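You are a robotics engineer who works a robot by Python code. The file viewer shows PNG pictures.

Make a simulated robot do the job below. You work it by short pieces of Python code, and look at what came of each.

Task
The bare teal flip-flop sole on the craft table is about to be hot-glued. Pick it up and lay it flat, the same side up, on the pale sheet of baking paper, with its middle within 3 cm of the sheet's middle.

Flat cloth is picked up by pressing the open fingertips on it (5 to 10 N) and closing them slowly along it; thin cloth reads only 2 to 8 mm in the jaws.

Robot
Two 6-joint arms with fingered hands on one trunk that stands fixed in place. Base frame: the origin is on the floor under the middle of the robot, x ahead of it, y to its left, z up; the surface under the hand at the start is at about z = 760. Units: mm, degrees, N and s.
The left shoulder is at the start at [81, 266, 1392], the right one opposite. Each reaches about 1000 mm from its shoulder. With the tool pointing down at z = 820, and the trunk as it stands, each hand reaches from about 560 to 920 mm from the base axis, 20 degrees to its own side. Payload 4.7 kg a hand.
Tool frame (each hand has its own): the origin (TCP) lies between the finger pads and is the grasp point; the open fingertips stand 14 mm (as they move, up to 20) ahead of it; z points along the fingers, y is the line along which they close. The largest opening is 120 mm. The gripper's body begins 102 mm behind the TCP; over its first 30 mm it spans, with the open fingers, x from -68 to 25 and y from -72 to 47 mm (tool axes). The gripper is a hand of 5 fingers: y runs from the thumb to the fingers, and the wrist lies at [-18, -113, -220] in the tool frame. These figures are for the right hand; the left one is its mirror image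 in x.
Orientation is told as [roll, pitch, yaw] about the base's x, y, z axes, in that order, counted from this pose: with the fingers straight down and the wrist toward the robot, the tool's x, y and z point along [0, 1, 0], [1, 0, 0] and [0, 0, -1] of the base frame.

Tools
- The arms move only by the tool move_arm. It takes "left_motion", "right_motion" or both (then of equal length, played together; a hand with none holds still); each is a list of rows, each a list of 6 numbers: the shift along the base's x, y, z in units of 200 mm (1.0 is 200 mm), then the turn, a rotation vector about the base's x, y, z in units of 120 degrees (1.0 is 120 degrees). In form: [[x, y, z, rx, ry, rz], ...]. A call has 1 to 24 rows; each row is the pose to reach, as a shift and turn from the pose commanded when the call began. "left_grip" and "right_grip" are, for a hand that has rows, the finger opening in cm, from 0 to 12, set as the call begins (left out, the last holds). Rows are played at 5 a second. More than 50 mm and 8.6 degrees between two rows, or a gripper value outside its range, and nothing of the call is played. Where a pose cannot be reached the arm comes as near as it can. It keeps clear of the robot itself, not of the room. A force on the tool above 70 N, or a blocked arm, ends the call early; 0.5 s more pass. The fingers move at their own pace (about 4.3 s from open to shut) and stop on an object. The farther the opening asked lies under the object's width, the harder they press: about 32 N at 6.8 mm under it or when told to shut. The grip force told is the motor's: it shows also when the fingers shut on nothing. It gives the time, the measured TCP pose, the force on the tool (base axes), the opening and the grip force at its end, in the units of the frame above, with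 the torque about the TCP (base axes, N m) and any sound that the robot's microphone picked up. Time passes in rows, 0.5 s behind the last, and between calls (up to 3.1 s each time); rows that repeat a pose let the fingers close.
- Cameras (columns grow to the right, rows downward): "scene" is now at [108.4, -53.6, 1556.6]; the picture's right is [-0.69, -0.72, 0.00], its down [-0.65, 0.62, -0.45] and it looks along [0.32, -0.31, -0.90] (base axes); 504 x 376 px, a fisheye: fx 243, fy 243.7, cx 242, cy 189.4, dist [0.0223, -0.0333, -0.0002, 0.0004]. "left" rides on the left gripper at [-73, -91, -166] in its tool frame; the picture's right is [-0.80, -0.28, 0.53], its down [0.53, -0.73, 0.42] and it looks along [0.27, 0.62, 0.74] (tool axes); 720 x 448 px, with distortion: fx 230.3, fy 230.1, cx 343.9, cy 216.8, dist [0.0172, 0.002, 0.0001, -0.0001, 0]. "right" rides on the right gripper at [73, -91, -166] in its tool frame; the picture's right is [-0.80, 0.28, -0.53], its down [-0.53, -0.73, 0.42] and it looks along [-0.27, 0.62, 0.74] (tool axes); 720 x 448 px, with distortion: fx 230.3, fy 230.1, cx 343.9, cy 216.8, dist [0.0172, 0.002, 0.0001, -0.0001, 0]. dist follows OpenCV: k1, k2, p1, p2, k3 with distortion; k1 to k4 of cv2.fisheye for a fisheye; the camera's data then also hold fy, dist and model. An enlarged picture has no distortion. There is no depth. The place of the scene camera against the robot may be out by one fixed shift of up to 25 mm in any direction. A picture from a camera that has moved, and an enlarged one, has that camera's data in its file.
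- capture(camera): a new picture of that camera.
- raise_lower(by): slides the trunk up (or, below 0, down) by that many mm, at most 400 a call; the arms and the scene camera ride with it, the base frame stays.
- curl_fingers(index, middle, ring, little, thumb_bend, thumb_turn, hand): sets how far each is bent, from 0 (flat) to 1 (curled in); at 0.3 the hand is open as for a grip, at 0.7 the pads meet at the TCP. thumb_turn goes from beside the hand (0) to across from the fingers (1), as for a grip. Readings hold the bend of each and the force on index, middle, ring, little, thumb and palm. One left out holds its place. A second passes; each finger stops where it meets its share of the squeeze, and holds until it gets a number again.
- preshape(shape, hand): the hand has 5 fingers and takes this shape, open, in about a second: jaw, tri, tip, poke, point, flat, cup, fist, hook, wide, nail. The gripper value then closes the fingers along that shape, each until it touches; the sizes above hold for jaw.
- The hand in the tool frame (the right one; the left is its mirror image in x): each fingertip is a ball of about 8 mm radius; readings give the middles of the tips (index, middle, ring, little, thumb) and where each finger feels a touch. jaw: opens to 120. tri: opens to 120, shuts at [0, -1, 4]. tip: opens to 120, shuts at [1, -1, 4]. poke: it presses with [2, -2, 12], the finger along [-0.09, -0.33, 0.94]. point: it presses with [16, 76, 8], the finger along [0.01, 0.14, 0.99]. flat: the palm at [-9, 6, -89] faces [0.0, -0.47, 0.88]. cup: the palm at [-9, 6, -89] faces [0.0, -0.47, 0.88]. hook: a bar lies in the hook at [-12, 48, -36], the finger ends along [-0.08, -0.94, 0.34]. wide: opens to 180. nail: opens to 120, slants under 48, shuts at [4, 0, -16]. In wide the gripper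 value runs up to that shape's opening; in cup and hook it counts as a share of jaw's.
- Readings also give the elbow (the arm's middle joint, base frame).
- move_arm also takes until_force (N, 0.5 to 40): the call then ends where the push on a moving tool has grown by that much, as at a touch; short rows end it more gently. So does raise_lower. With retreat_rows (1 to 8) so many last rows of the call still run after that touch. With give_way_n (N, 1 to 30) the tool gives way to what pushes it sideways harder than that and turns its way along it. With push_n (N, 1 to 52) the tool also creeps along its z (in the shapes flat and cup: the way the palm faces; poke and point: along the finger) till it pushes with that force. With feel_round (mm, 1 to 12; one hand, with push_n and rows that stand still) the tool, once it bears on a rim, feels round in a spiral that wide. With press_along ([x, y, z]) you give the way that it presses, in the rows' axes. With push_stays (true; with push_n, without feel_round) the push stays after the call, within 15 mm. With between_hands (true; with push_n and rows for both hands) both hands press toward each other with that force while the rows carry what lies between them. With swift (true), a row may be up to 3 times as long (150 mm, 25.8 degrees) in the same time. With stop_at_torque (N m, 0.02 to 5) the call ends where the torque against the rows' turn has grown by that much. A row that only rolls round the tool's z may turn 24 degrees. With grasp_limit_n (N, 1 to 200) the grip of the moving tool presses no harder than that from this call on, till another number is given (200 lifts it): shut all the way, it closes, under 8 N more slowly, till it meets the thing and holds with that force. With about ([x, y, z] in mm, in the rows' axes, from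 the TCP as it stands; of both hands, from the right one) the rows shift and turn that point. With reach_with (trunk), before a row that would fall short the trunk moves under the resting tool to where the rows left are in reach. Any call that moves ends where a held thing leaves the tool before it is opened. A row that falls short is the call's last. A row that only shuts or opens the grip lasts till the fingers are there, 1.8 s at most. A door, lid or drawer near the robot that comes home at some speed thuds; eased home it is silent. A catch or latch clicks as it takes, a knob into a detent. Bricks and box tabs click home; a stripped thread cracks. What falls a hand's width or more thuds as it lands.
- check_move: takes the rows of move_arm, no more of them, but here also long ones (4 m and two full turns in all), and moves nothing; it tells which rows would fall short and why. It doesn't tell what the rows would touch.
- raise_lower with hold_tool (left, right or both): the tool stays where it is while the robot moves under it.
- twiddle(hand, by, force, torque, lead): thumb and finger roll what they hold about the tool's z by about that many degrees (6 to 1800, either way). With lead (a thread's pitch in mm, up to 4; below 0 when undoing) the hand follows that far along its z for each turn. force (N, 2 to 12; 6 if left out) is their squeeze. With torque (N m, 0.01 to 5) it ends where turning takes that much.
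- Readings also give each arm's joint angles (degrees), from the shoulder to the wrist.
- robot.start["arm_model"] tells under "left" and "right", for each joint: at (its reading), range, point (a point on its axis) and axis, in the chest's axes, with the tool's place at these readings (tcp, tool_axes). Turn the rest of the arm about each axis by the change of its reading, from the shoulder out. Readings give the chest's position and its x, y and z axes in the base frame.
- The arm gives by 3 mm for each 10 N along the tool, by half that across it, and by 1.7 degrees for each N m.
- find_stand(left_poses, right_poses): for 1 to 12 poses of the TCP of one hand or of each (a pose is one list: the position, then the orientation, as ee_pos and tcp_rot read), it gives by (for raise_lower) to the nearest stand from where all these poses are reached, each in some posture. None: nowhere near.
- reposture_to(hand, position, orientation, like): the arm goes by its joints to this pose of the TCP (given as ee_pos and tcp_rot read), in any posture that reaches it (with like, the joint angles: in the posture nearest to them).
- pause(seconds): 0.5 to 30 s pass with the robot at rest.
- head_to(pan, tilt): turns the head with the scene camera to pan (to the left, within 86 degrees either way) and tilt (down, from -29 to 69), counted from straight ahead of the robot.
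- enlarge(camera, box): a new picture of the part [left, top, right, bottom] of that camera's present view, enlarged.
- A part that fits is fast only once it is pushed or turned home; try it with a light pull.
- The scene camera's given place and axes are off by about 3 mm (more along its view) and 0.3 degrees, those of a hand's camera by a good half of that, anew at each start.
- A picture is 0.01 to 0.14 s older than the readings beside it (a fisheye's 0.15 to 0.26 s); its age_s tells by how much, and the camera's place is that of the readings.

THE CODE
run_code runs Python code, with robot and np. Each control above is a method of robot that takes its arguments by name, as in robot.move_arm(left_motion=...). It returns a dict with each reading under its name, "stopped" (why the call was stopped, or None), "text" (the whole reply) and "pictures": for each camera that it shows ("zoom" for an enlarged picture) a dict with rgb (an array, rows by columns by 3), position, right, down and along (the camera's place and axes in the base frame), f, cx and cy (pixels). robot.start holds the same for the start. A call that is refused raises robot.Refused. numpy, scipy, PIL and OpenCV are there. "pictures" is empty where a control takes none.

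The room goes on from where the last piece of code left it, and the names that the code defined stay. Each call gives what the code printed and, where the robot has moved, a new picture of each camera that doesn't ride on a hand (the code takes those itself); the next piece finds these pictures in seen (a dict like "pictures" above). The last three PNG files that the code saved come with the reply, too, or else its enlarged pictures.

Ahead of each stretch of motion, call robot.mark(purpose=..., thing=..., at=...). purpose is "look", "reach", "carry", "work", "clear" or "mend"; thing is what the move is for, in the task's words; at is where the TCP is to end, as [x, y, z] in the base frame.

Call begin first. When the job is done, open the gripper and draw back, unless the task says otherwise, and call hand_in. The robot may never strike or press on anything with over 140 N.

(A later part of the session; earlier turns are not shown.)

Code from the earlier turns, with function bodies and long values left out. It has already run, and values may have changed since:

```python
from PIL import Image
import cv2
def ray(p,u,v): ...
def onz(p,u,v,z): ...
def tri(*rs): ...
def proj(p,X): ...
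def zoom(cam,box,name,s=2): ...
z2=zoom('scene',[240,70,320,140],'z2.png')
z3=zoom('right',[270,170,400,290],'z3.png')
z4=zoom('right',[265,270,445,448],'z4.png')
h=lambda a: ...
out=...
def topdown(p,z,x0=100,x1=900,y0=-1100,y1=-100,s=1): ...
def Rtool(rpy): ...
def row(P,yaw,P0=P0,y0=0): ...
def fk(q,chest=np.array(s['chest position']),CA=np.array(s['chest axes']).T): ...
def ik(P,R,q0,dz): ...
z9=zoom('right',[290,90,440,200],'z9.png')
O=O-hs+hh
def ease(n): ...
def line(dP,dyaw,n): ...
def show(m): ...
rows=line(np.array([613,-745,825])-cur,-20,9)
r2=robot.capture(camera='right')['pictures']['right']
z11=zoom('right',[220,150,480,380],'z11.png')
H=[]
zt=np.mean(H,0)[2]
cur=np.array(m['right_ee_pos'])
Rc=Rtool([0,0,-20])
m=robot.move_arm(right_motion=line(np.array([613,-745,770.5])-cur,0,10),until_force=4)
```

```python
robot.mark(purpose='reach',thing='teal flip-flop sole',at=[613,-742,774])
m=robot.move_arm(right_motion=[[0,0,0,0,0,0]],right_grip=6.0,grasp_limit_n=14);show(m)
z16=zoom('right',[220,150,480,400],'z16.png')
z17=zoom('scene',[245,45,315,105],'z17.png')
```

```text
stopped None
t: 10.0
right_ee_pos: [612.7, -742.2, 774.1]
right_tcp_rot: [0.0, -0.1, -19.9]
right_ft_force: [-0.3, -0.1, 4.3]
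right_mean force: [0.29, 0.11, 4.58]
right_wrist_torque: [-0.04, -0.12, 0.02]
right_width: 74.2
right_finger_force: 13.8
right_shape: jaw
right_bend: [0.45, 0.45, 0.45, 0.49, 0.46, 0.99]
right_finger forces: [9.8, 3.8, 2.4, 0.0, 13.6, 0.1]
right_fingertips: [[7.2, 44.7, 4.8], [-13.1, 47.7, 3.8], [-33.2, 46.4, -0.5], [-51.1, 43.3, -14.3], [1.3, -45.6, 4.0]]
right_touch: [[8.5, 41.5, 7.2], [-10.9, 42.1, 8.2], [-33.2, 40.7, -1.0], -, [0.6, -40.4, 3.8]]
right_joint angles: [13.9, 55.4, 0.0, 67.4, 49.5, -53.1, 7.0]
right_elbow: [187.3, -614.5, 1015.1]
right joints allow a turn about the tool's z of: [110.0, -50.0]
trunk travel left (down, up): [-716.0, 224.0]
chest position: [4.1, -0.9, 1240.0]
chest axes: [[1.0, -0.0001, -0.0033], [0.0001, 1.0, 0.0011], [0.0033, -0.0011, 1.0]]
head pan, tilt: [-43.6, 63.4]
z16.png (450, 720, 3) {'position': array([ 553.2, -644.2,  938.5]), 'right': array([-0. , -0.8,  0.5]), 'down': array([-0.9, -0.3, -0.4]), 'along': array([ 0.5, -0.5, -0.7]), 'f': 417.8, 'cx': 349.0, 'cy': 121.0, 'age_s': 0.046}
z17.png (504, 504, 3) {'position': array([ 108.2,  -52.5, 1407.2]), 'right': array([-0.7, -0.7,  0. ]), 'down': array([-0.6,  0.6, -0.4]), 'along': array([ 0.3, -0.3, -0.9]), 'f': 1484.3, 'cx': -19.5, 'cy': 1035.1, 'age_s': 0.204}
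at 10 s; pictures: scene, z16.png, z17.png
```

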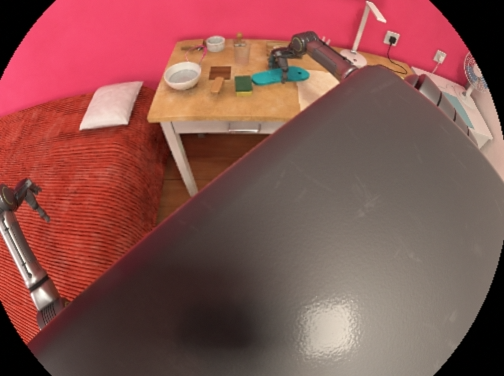

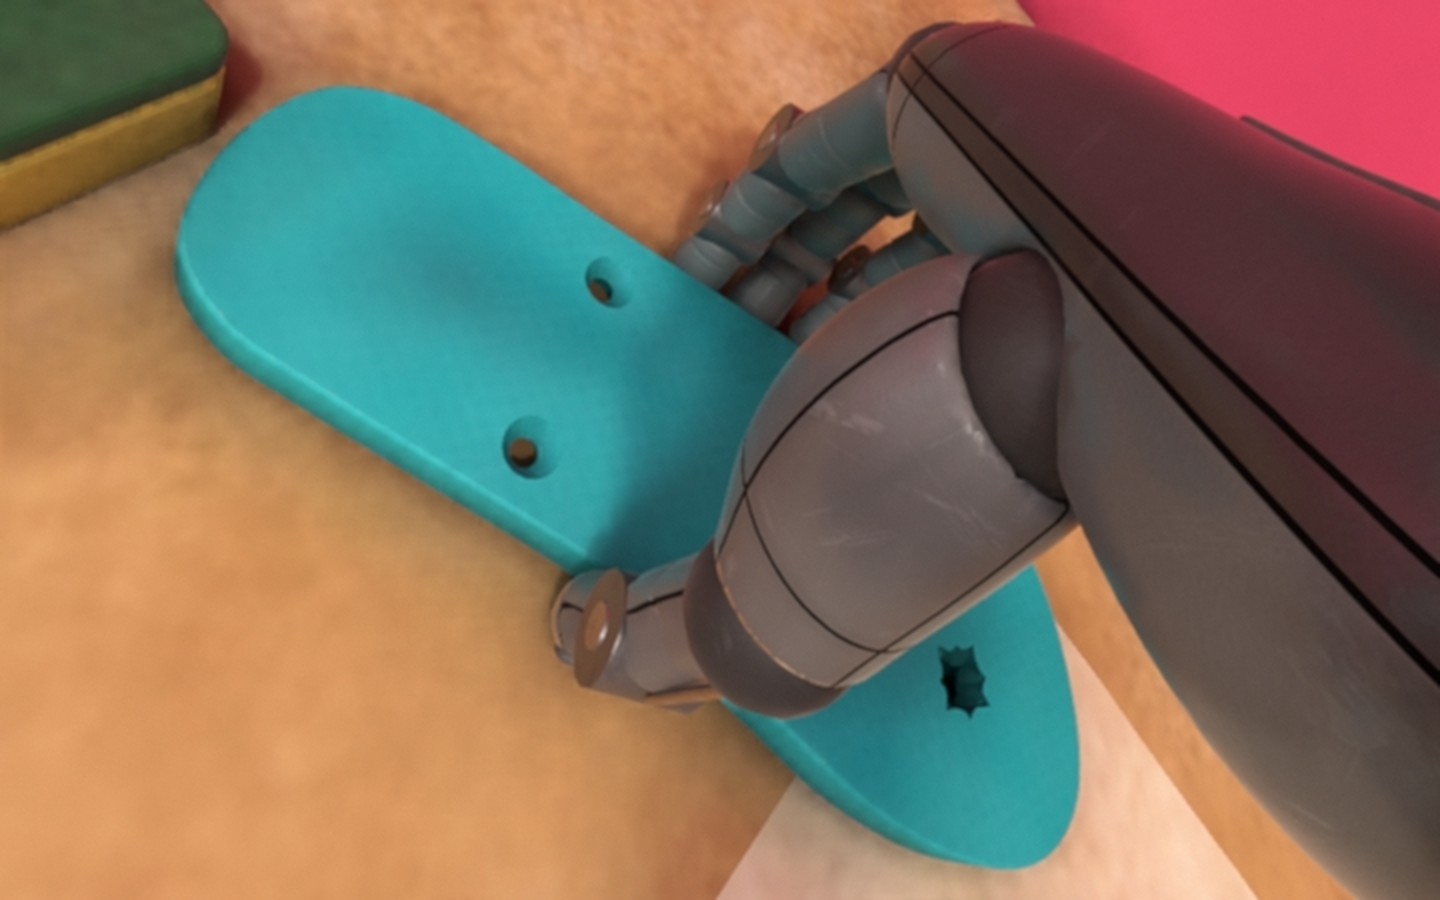

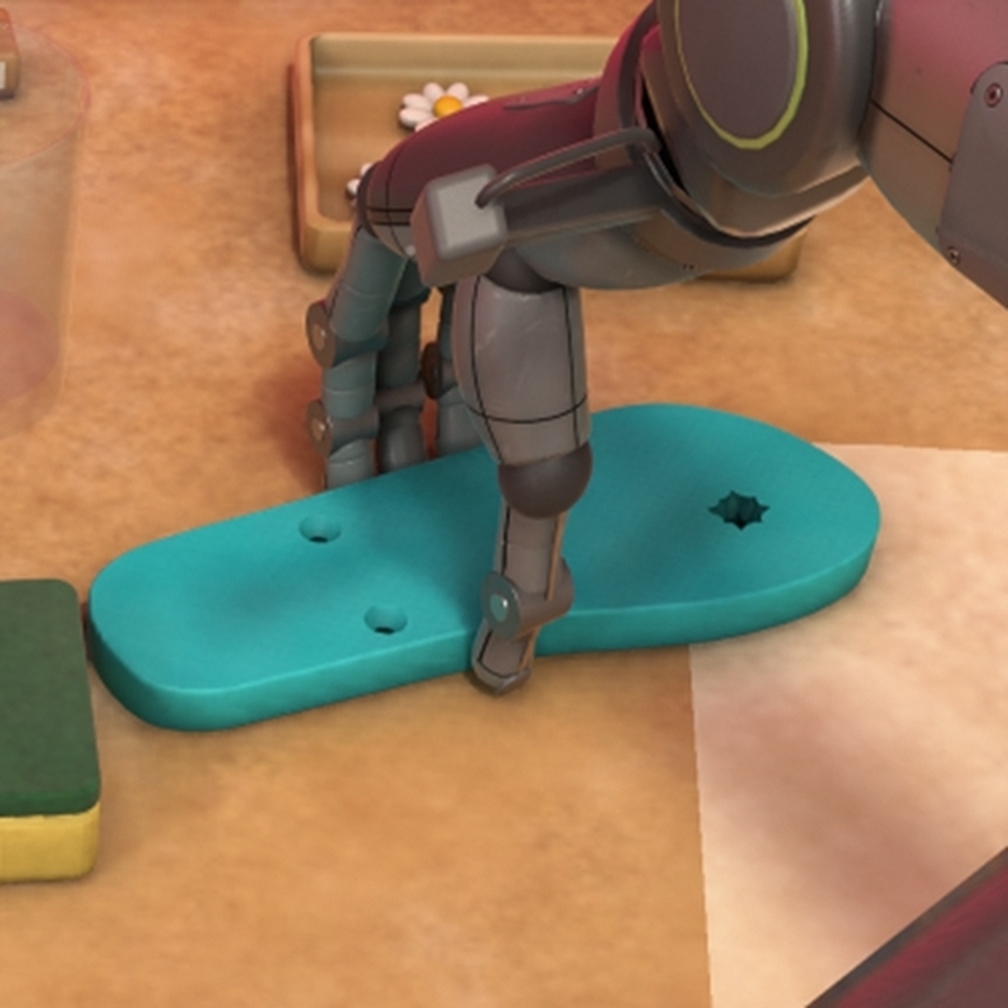

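```python
G=np.array(m['right_ee_pos'])
mid=np.array([438.8,-817.8]); off=np.array([-14,-3,0.])
ax=np.array([np.cos(np.radians(-46.9)),np.sin(np.radians(-46.9))]);ay=np.array([-ax[1],ax[0]])
Ot=(np.c_[O,np.full(len(O),G[2])]-G)@Rtool([0,0,-20])
for yaw in (20,30,35,45):
    R=Rtool([0,0,yaw]);Tg=np.r_[mid,810]-R@off
    W=(Ot@R.T+Tg)[:,:2]-mid
    print(yaw,Tg,'along',(W@ax).min(),(W@ax).max(),'across',(W@ay).min(),(W@ay).max(),'wrist',Tg+R@[-18,-113,-220])
robot.mark(purpose='carry',thing='teal flip-flop sole',at=[607,-747,810])
rows=[[0,0,4,0],[0,0,11,0],[-1,-1,20,0],[-3,-3,29,0],[-6,-5,37,0]]
m=robot.move_arm(right_motion=[[a/200,b/200,c/200,0,0,d/120] for a,b,c,d in rows]);show(m)
z18=zoom('right',[220,150,480,400],'z18.png')
z19=zoom('scene',[245,45,315,105],'z19.png')
```

```text
20 [ 436.8 -803.6  810. ] along -122.27728087417047 113.22526550757297 across -87.34918683773576 80.92629603777391 wrist [ 336.8 -859.2 1030. ]
30 [ 434.4 -804.2  810. ] along -127.89395314766413 120.62926368366887 across -74.43264099767528 63.44437652580958 wrist [ 345.5 -876.3 1030. ]
35 [ 433.2 -804.6  810. ] along -130.23532987461797 122.96655808199986 across -67.09890058609658 55.689175714303424 wrist [ 351.  -884.2 1030. ]
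45 [ 431.  -805.8  810. ] along -131.9342989404758 127.1458107615273 across -50.95913096396278 46.9601262354379 wrist [ 363.8 -898.4 1030. ]
stopped None
t: 12.0
right_ee_pos: [606.7, -748.4, 809.7]
right_tcp_rot: [0.0, 0.2, -20.0]
right_ft_force: [-0.3, -0.2, -0.8]
right_wrist_torque: [0.03, -0.04, 0.0]
right_width: 73.6
right_finger_force: 13.9
right_shape: jaw
right_bend: [0.45, 0.45, 0.45, 0.49, 0.47, 0.99]
right_finger forces: [7.8, 2.9, 2.6, 0.0, 13.2, 0.0]
right_fingertips: [[7.7, 46.0, 4.9], [-12.0, 47.5, 5.5], [-33.6, 47.0, 0.2], [-51.1, 43.3, -14.3], [1.8, -45.0, 3.8]]
right_touch: [[7.7, 39.7, 5.3], [-13.1, 39.7, 5.6], [-32.6, 40.0, 0.4], -, [0.0, -39.1, 4.1]]
right_joint angles: [12.9, 59.3, 0.0, 71.4, 51.8, -55.9, 9.5]
right_elbow: [176.8, -628.3, 1037.0]
right joints allow a turn about the tool's z of: [120.0, -60.0]
trunk travel left (down, up): [-716.0, 224.0]
chest position: [5.1, -1.6, 1240.6]
chest axes: [[1.0, 0.0, -0.0039], [0.0, 1.0, 0.0019], [0.0039, -0.0019, 1.0]]
head pan, tilt: [-43.6, 63.4]
z18.png (450, 720, 3) {'position': array([ 547.8, -648.9,  972.3]), 'right': array([-0. , -0.9,  0.5]), 'down': array([-0.9, -0.2, -0.4]), 'along': array([ 0.5, -0.5, -0.7]), 'f': 417.8, 'cx': 349.0, 'cy': 121.0, 'age_s': 0.028}
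z19.png (504, 504, 3) {'position': array([ 109. ,  -53.6, 1407.1]), 'right': array([-0.7, -0.7,  0. ]), 'down': array([-0.6,  0.6, -0.4]), 'along': array([ 0.3, -0.3, -0.9]), 'f': 1484.3, 'cx': -19.5, 'cy': 1035.1, 'age_s': 0.219}
at 12 s; pictures: scene, z18.png, z19.png
```

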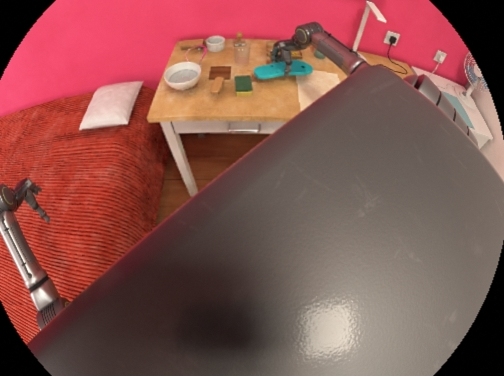

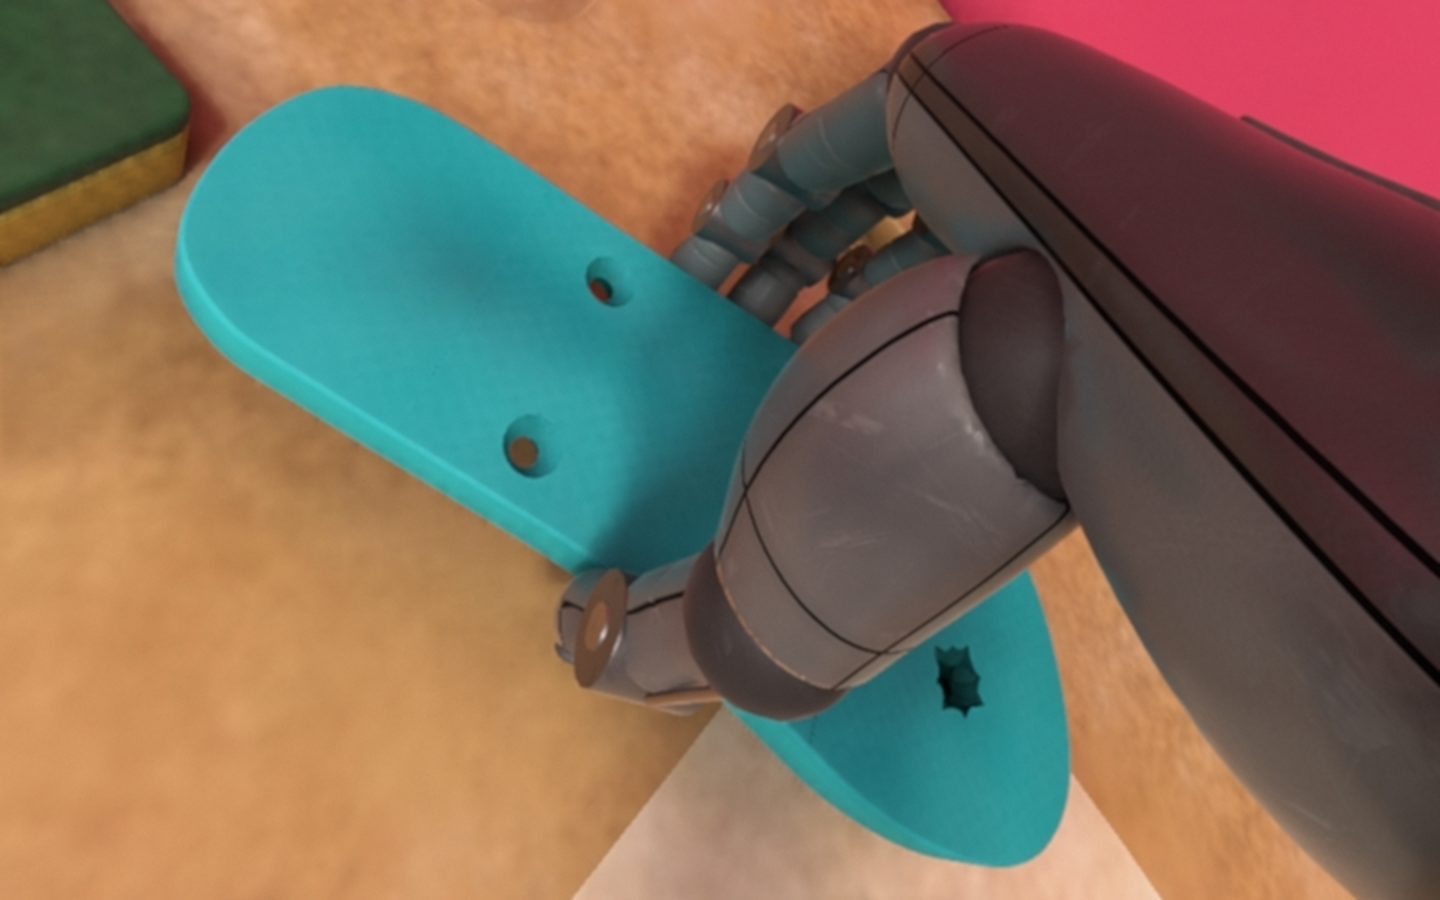

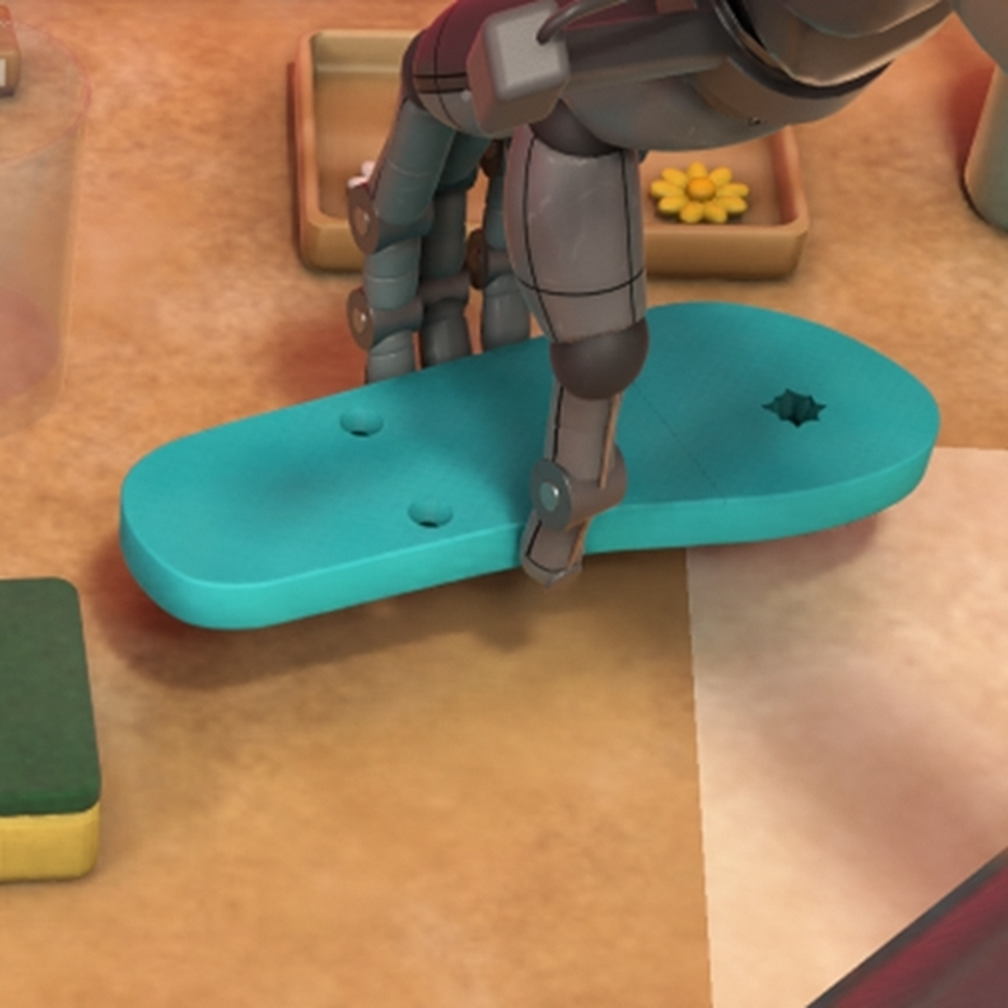

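```python
cur=np.array(m['right_ee_pos']);tg=np.array([434,-806,790.])
rows=line(tg-cur,55,13)
for r_,k in zip(rows,ease(13)): r_[2]=float((tg[2]-cur[2])*k**3/200)
c=robot.check_move(right_motion=rows+[list((tg-cur+[0,0,-18])/200)+[0,0,55/120]])['text'];print(c)
assert 'every row is in reach' in c
robot.mark(purpose='carry',thing='teal flip-flop sole',at=[434,-806,790])
m=robot.move_arm(right_motion=rows);show(m)
r3=robot.capture(camera='right')['pictures']['right']
Image.fromarray(r3['rgb']).resize((1440,896),Image.LANCZOS).save('r3.png')
z20=zoom('scene',[270,0,400,130],'z20.png')
```

```text
every row is in reach
right fingertips at the last pose, as now bent (base frame): [[468.0, -773.0, 766.0], [480.0, -789.0, 766.0], [491.0, -805.0, 771.0], [498.0, -822.0, 785.0], [396.0, -830.0, 767.0]]
stopped None
t: 15.1
right_ee_pos: [434.8, -803.7, 789.8]
right_tcp_rot: [-0.1, -0.3, 34.9]
right_ft_force: [0.3, -0.1, -1.6]
right_wrist_torque: [0.03, -0.03, -0.03]
right_width: 73.0
right_finger_force: 13.8
right_shape: jaw
right_bend: [0.45, 0.45, 0.45, 0.49, 0.47, 1.0]
right_finger forces: [8.3, 2.9, 2.2, 0.1, 13.5, 0.1]
right_fingertips: [[7.7, 46.0, 4.9], [-12.0, 47.5, 5.5], [-31.9, 47.7, 0.3], [-51.1, 43.3, -14.3], [-0.3, -44.7, 4.1]]
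right_touch: [[6.8, 39.1, 4.3], [-13.8, 40.2, 4.9], [-32.4, 40.8, -0.7], -, [-0.5, -39.5, 3.8]]
right_joint angles: [1.9, 69.1, 0.0, 50.3, 110.3, -69.5, -82.9]
right_elbow: [114.7, -662.4, 1088.1]
right joints allow a turn about the tool's z of: [180.0, -20.0]
trunk travel left (down, up): [-716.0, 224.0]
chest position: [4.7, -3.2, 1239.0]
chest axes: [[1.0, 0.0, -0.0033], [0.0, 1.0, 0.0023], [0.0033, -0.0023, 1.0]]
head pan, tilt: [-43.6, 63.4]
z20.png (504, 504, 3) {'position': array([ 108.2,  -54.1, 1407.2]), 'right': array([-0.7, -0.7,  0. ]), 'down': array([-0.6,  0.6, -0.4]), 'along': array([ 0.3, -0.3, -0.9]), 'f': 494.5, 'cx': -39.8, 'cy': 627.3, 'age_s': 0.206}
at 15 s; pictures: scene, r3.png, z20.png
```

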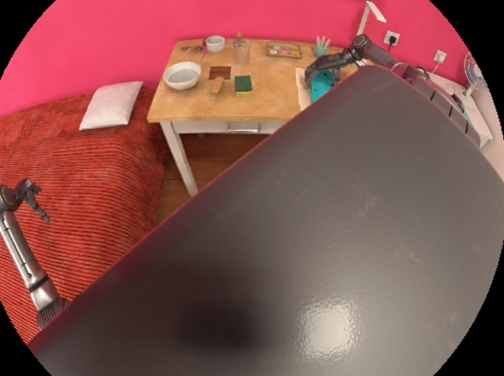

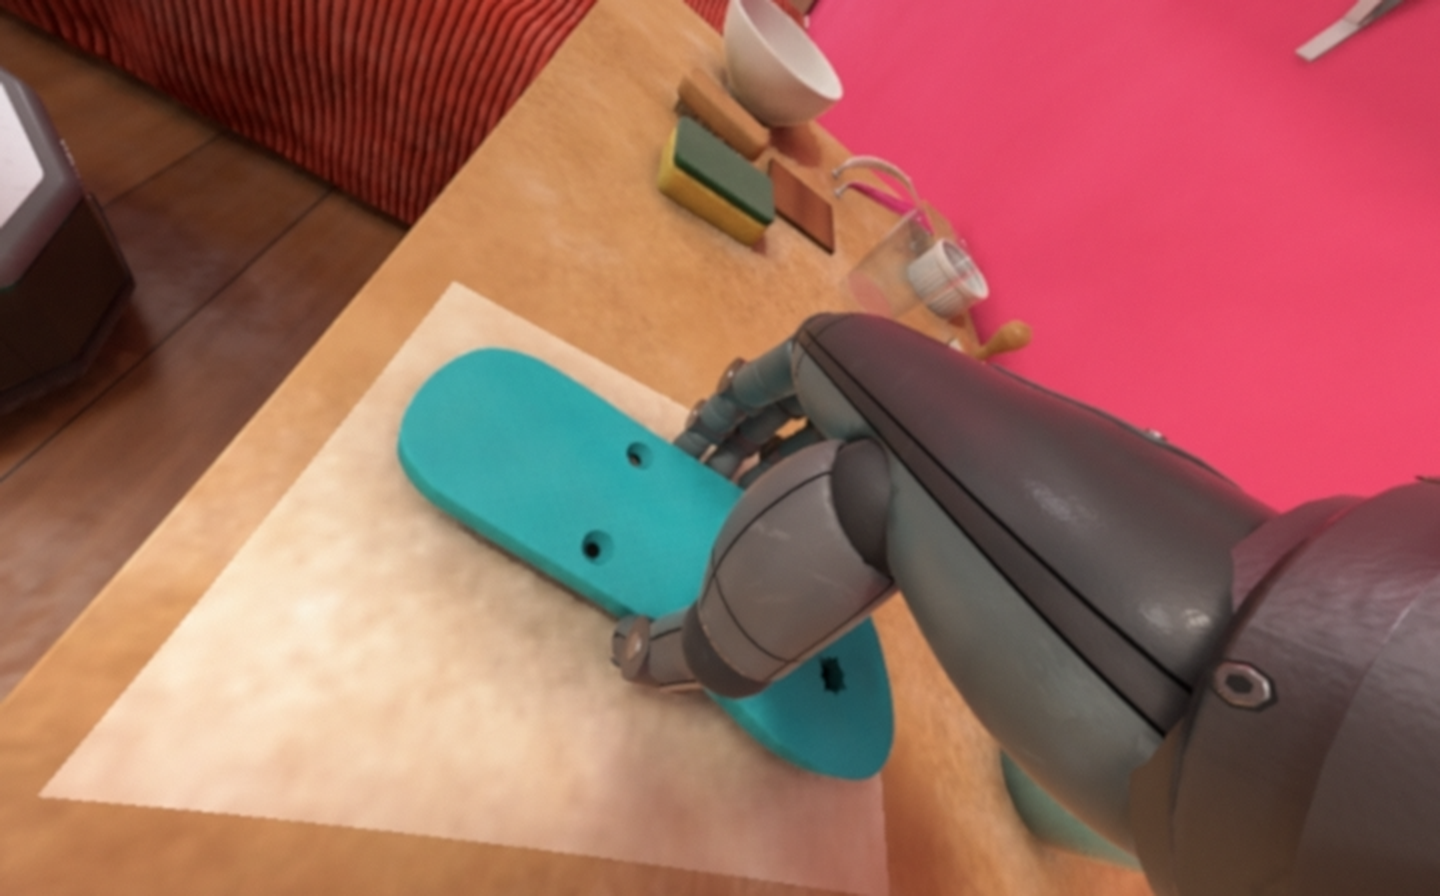

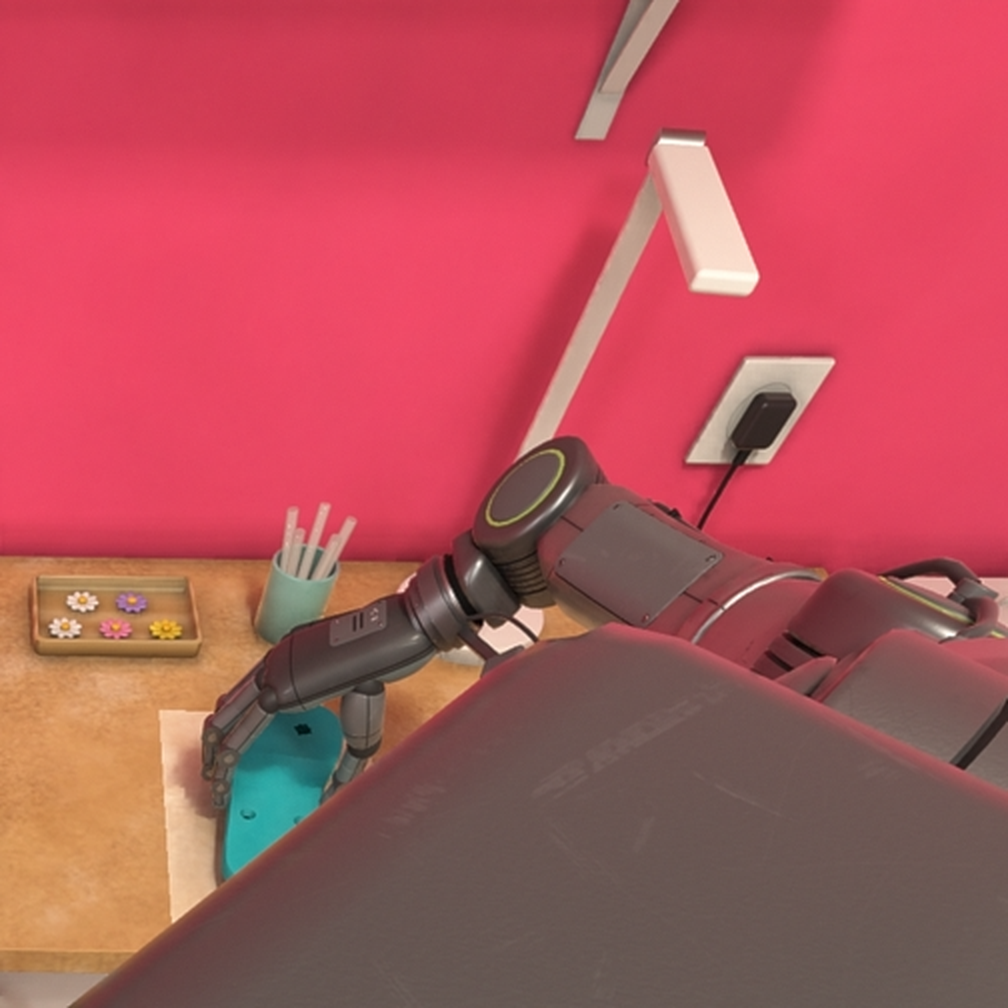

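```python
Cn=np.array([onz(r3,*h(a),757) for a in [(454,281),(39,796),(889,897)]]);print(Cn)
smid=(Cn[0]+Cn[2])/2
cur=np.array(m['right_ee_pos']);sole=cur+Rtool(m['right_tcp_rot'])@off
print('sheet mid',smid,'sole mid',sole)
d=(smid-sole)[:2];assert np.linalg.norm(d)<10
robot.mark(purpose='carry',thing='teal flip-flop sole',at=[float(cur[0]+d[0]),float(cur[1]+d[1]),774])
rows=[[float(d[0]*k/200),float(d[1]*k/200),-z/200,0,0,0] for k,z in [(.4,4),(.8,8),(1,11),(1,13.5),(1,15.3),(1,16.5)]]
m=robot.move_arm(right_motion=rows,until_force=3);show(m)
z21=zoom('right',[180,140,480,420],'z21.png')
```

```text
[[ 412.1 -643.6  757. ]
 [ 264.  -778.4  757. ]
 [ 458.  -991.3  757. ]]
sheet mid [ 435.  -817.5  757. ] sole mid [ 440.3 -816.9  789.8]
stopped None
t: 16.6
right_ee_pos: [429.5, -805.5, 774.6]
right_tcp_rot: [-0.2, -0.3, 34.9]
right_ft_force: [0.1, 1.1, 1.1]
right_wrist_torque: [0.01, -0.07, 0.05]
right_width: 73.0
right_finger_force: 14.0
right_shape: jaw
right_bend: [0.45, 0.45, 0.45, 0.49, 0.47, 1.0]
right_finger forces: [8.2, 3.4, 1.9, 0.0, 13.9, 0.1]
right_fingertips: [[7.7, 46.0, 4.9], [-12.0, 47.5, 5.5], [-31.9, 47.7, 0.3], [-51.1, 43.3, -14.3], [-0.3, -44.7, 4.1]]
right_touch: [[7.5, 40.1, 4.6], [-13.3, 39.8, 3.5], [-32.1, 39.5, 0.0], -, [0.6, -39.2, 4.1]]
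right_joint angles: [2.5, 67.7, 0.0, 48.0, 109.7, -69.6, -85.0]
right_elbow: [116.0, -662.8, 1078.2]
right joints allow a turn about the tool's z of: [220.0, -20.0]
trunk travel left (down, up): [-716.0, 224.0]
chest position: [4.6, -2.8, 1239.0]
chest axes: [[1.0, 0.0, -0.0032], [0.0, 1.0, 0.0019], [0.0032, -0.0019, 1.0]]
head pan, tilt: [-43.6, 63.4]
z21.png (450, 720, 3) {'position': array([ 314.1, -797. ,  937.8]), 'right': array([ 0.7, -0.5,  0.5]), 'down': array([-0.3, -0.9, -0.4]), 'along': array([ 0.7,  0.1, -0.7]), 'f': 373.8, 'cx': 381.8, 'cy': 124.5, 'age_s': 0.042}
at 17 s; pictures: scene, z21.png
```

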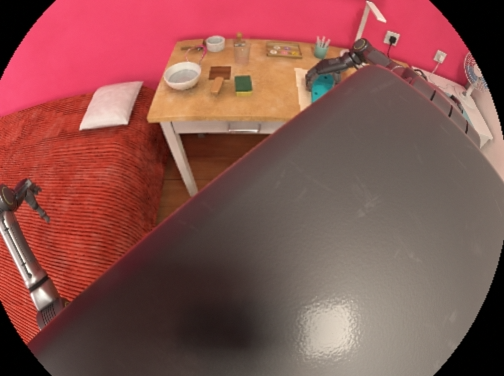

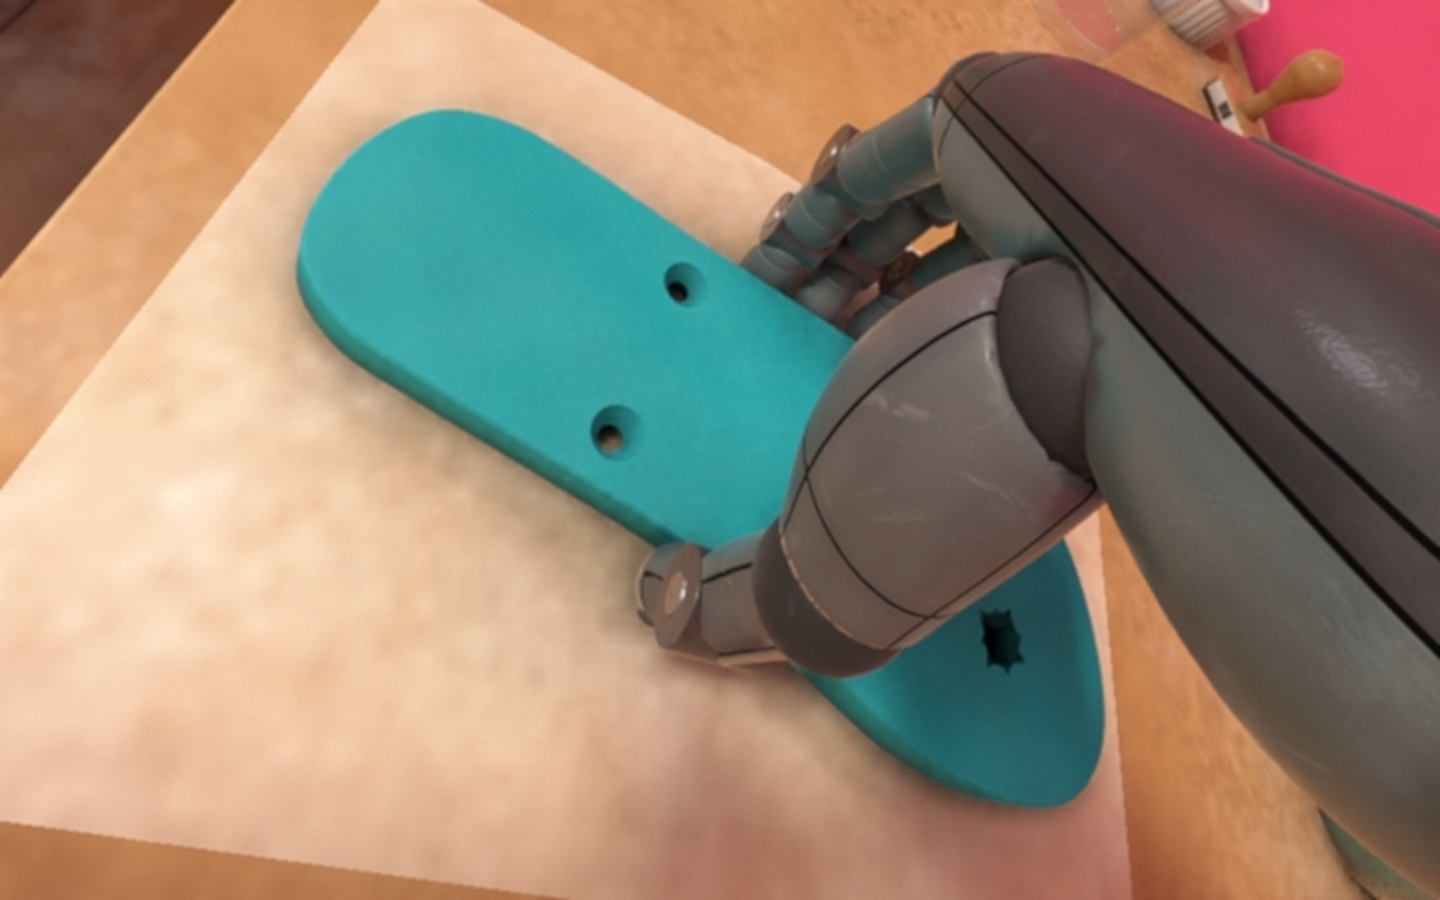

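```python
cur=np.array(m['right_ee_pos'])
way=[[0,0,6,0],[0,0,17,0],[0,1,31,0],[-2,8,47,0],[-6,23,63,-2],[-12,45,78,-5],[-18,68,92,-9],[-24,88,104,-12],[-28,102,112,-14],[-30,108,116,-15]]
rows=[[a/200,b/200,c/200,0,0,d/120] for a,b,c,d in way]
c=robot.check_move(right_motion=rows)['text'];print(c);assert 'every row is in reach' in c
robot.mark(purpose='clear',thing='teal flip-flop sole',at=[float(v) for v in cur+way[-1][:3]])
m=robot.move_arm(right_motion=[[0,0,0,0,0,0]],right_grip=10.2);print(m['right_width'],m['right_finger forces'],m['stopped'])
assert m['right_width']>95
m=robot.move_arm(right_motion=rows);show(m)
r4=robot.capture(camera='right')['pictures']['right']
Image.fromarray(r4['rgb']).resize((1440,896),Image.LANCZOS).save('r4.png')
z22=zoom('scene',[150,10,390,140],'z22.png')
z23=zoom('scene',[285,55,355,120],'z23.png')
```

```text
every row is in reach
right fingertips at the last pose, as now bent (base frame): [[439.0, -675.0, 884.0], [446.0, -694.0, 885.0], [454.0, -711.0, 889.0], [456.0, -731.0, 903.0], [356.0, -713.0, 885.0]]
104.0 [0.2, 0.0, 0.1, 0.0, 0.0, 0.0] None
stopped None
t: 21.0
right_ee_pos: [400.2, -698.9, 889.6]
right_tcp_rot: [0.0, 0.1, 20.1]
right_ft_force: [0.6, 0.6, 0.0]
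right_wrist_torque: [0.0, -0.01, 0.01]
right_width: 103.1
right_finger_force: 0.1
right_shape: jaw
right_bend: [0.36, 0.36, 0.36, 0.37, 0.35, 0.98]
right_finger forces: [0.0, 0.0, 0.0, 0.0, 0.0, 0.0]
right_fingertips: [[7.3, 58.8, 5.2], [-12.8, 60.0, 3.8], [-33.2, 59.2, 0.6], [-49.9, 59.6, -18.0], [-0.4, -59.9, 3.3]]
right_joint angles: [-40.7, 100.7, 0.0, 95.4, 147.0, -22.8, -66.0]
right_elbow: [50.9, -686.9, 1313.7]
right joints allow a turn about the tool's z of: [0.0, -90.0]
trunk travel left (down, up): [-716.0, 224.0]
chest position: [4.4, -2.9, 1238.9]
chest axes: [[1.0, 0.0, -0.003], [0.0, 1.0, 0.002], [0.003, -0.002, 1.0]]
head pan, tilt: [-43.6, 63.4]
z22.png (504, 504, 3) {'position': array([ 107.8,  -53.7, 1407.2]), 'right': array([-0.7, -0.7,  0. ]), 'down': array([-0.6,  0.6, -0.4]), 'along': array([ 0.3, -0.3, -0.9]), 'f': 356.3, 'cx': 177.4, 'cy': 486.0, 'age_s': 0.232}
z23.png (504, 504, 3) {'position': array([ 107.8,  -53.7, 1407.2]), 'right': array([-0.7, -0.7,  0. ]), 'down': array([-0.6,  0.6, -0.4]), 'along': array([ 0.3, -0.3, -0.9]), 'f': 1322.0, 'cx': -242.9, 'cy': 889.7, 'age_s': 0.232}
at 21 s; pictures: scene, r4.png, z22.png, z23.png
```

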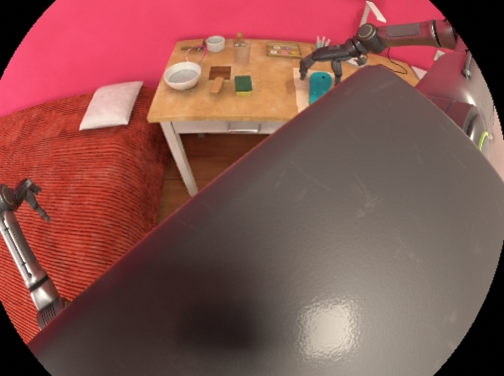

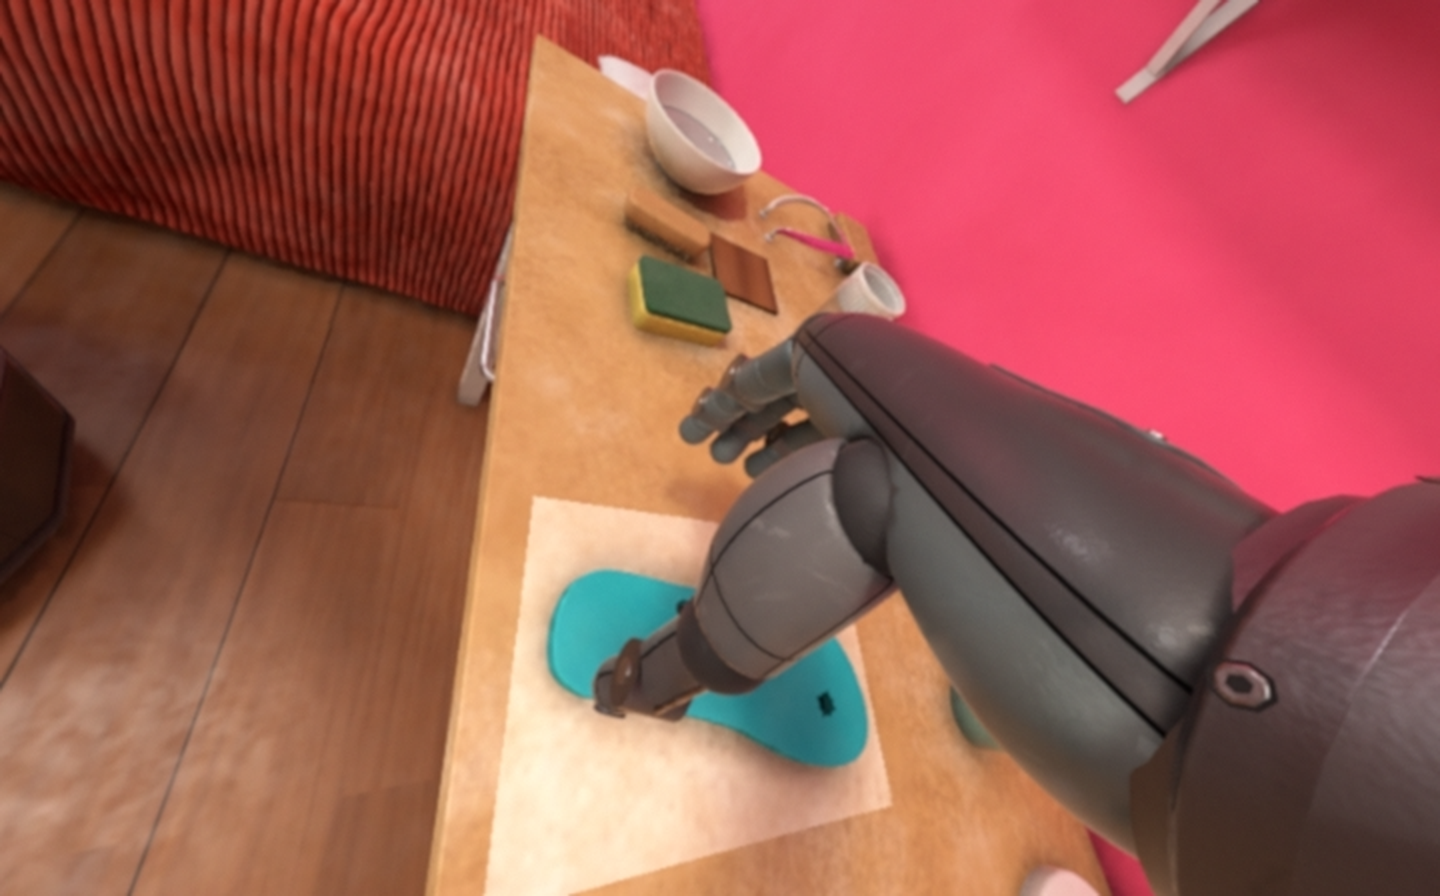

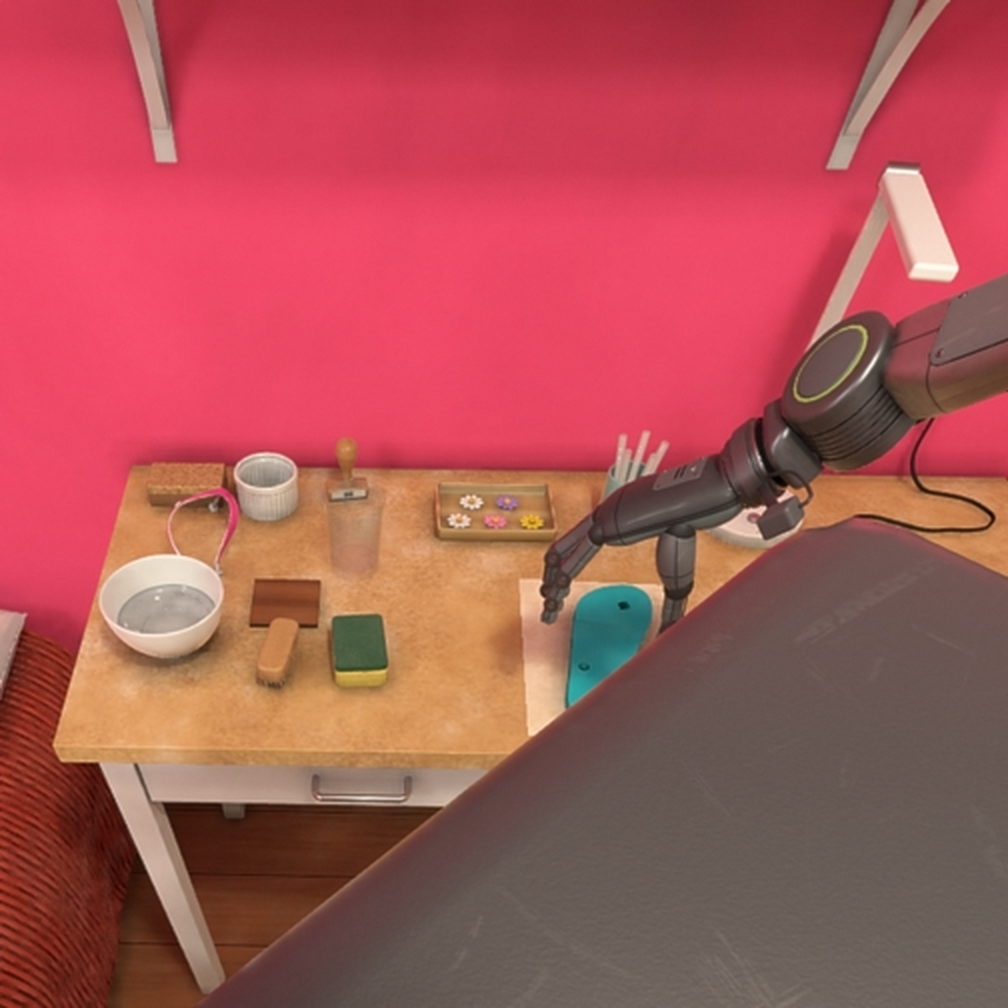

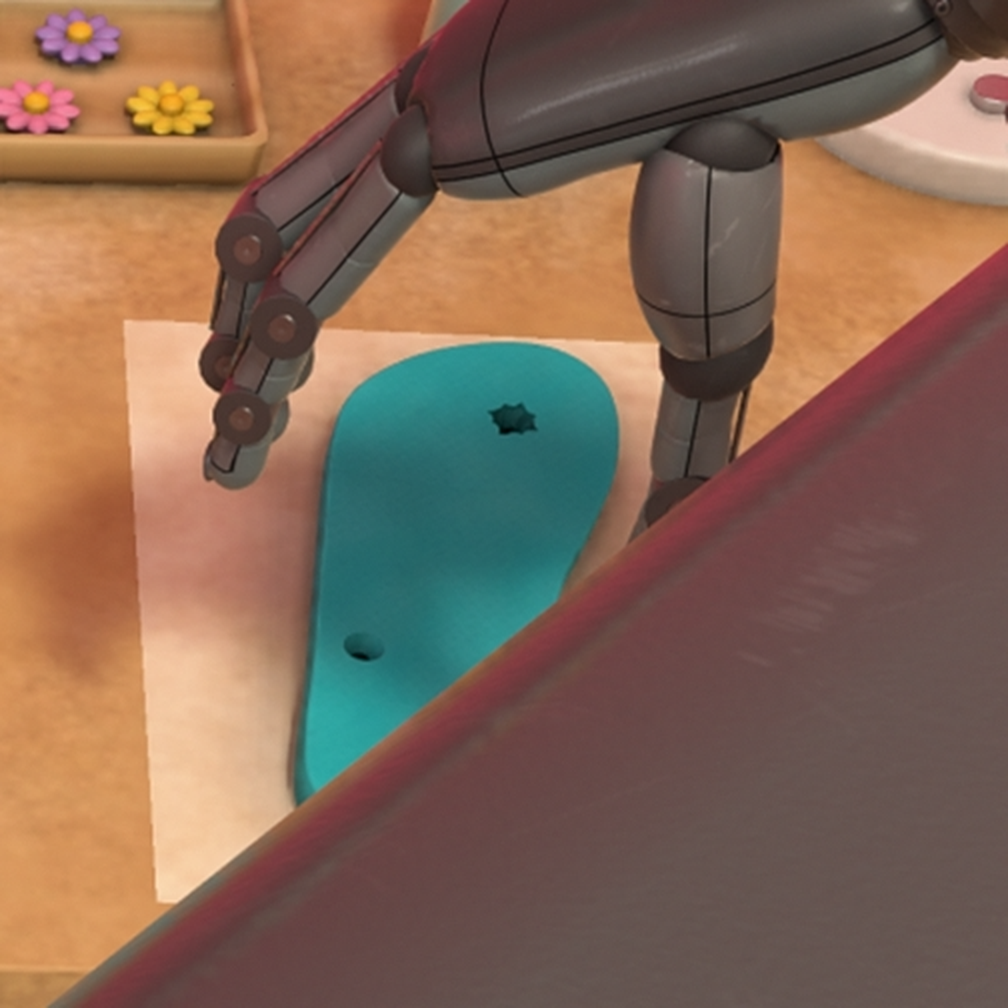

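```python
c=np.array([onz(r4,*h(a),757) for a in [(534,495),(891,805)]])
e=np.array([onz(r4,*h(a),772.5) for a in [(556,622),(866,728)]])
print(c,e,np.linalg.norm(e[0]-e[1]),'offset',(e.mean(0)-c.mean(0))[:2])
```

```text
[[ 420.7 -634.5  757. ]
 [ 466.9 -979.6  757. ]] [[ 373.6 -700.6  772.5]
 [ 484.9 -924.7  772.5]] 250.16541024672145 offset [-14.5  -5.6]
at 21 s; pictures: none, as the robot has not moved
```

```python
a=onz(z20,*h((159,710)),774);b=onz(z23,*h((124,321)),774);n=onz(z23,*h((158,902)),774)
print('far corner before/after',a,b,b-a)
u=(n-b)[:2];L=np.linalg.norm(u);u/=L;v=np.array([-u[1],u[0]])
if v[0]>0:v=-v
sm=b[:2]+u*L/2+v*100;print(L,sm)
# sole pose from two holes, before and after
A=np.array([onz(z2,*h(q),790)[:2] for q in [(310,468),(646,449)]]);B=np.array([onz(z23,*h(q),790)[:2] for q in [(364,646),(513,419)]])
ang=np.arctan2(*(B[1]-B[0])[::-1])-np.arctan2(*(A[1]-A[0])[::-1]);R2=np.array([[np.cos(ang),-np.sin(ang)],[np.sin(ang),np.cos(ang)]])
Os=(np.array([onz(z2,*h(q),790)[:2] for q in out])-A.mean(0))@R2.T+B.mean(0)
M=cv2.moments(Os.astype(np.float32));cen=np.array([M['m10'],M['m01']])/M['m00'];bb=np.array(cv2.minAreaRect(Os.astype(np.float32))[0])
print(np.degrees(ang),'centroid off',np.linalg.norm(cen-sm),'box off',np.linalg.norm(bb-sm),'extent',((Os-sm)@u).min(),((Os-sm)@u).max(),((Os-sm)@v).min(),((Os-sm)@v).max())
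```

```text
far corner before/after [ 608.2 -854.1  774. ] [ 615.7 -847.7  774. ] [7.4 6.4 0. ]
287.0011325716219 [ 444.8 -810.1]
54.273690447760735 centroid off 2.47696382594695 box off 3.4897180496725935 extent -117.91261157686063 128.90823701445575 -52.44758075637704 68.42675174653256
at 21 s; pictures: none, as the robot has not moved
```

Request:
hand_in()

```text
Handed in.
```

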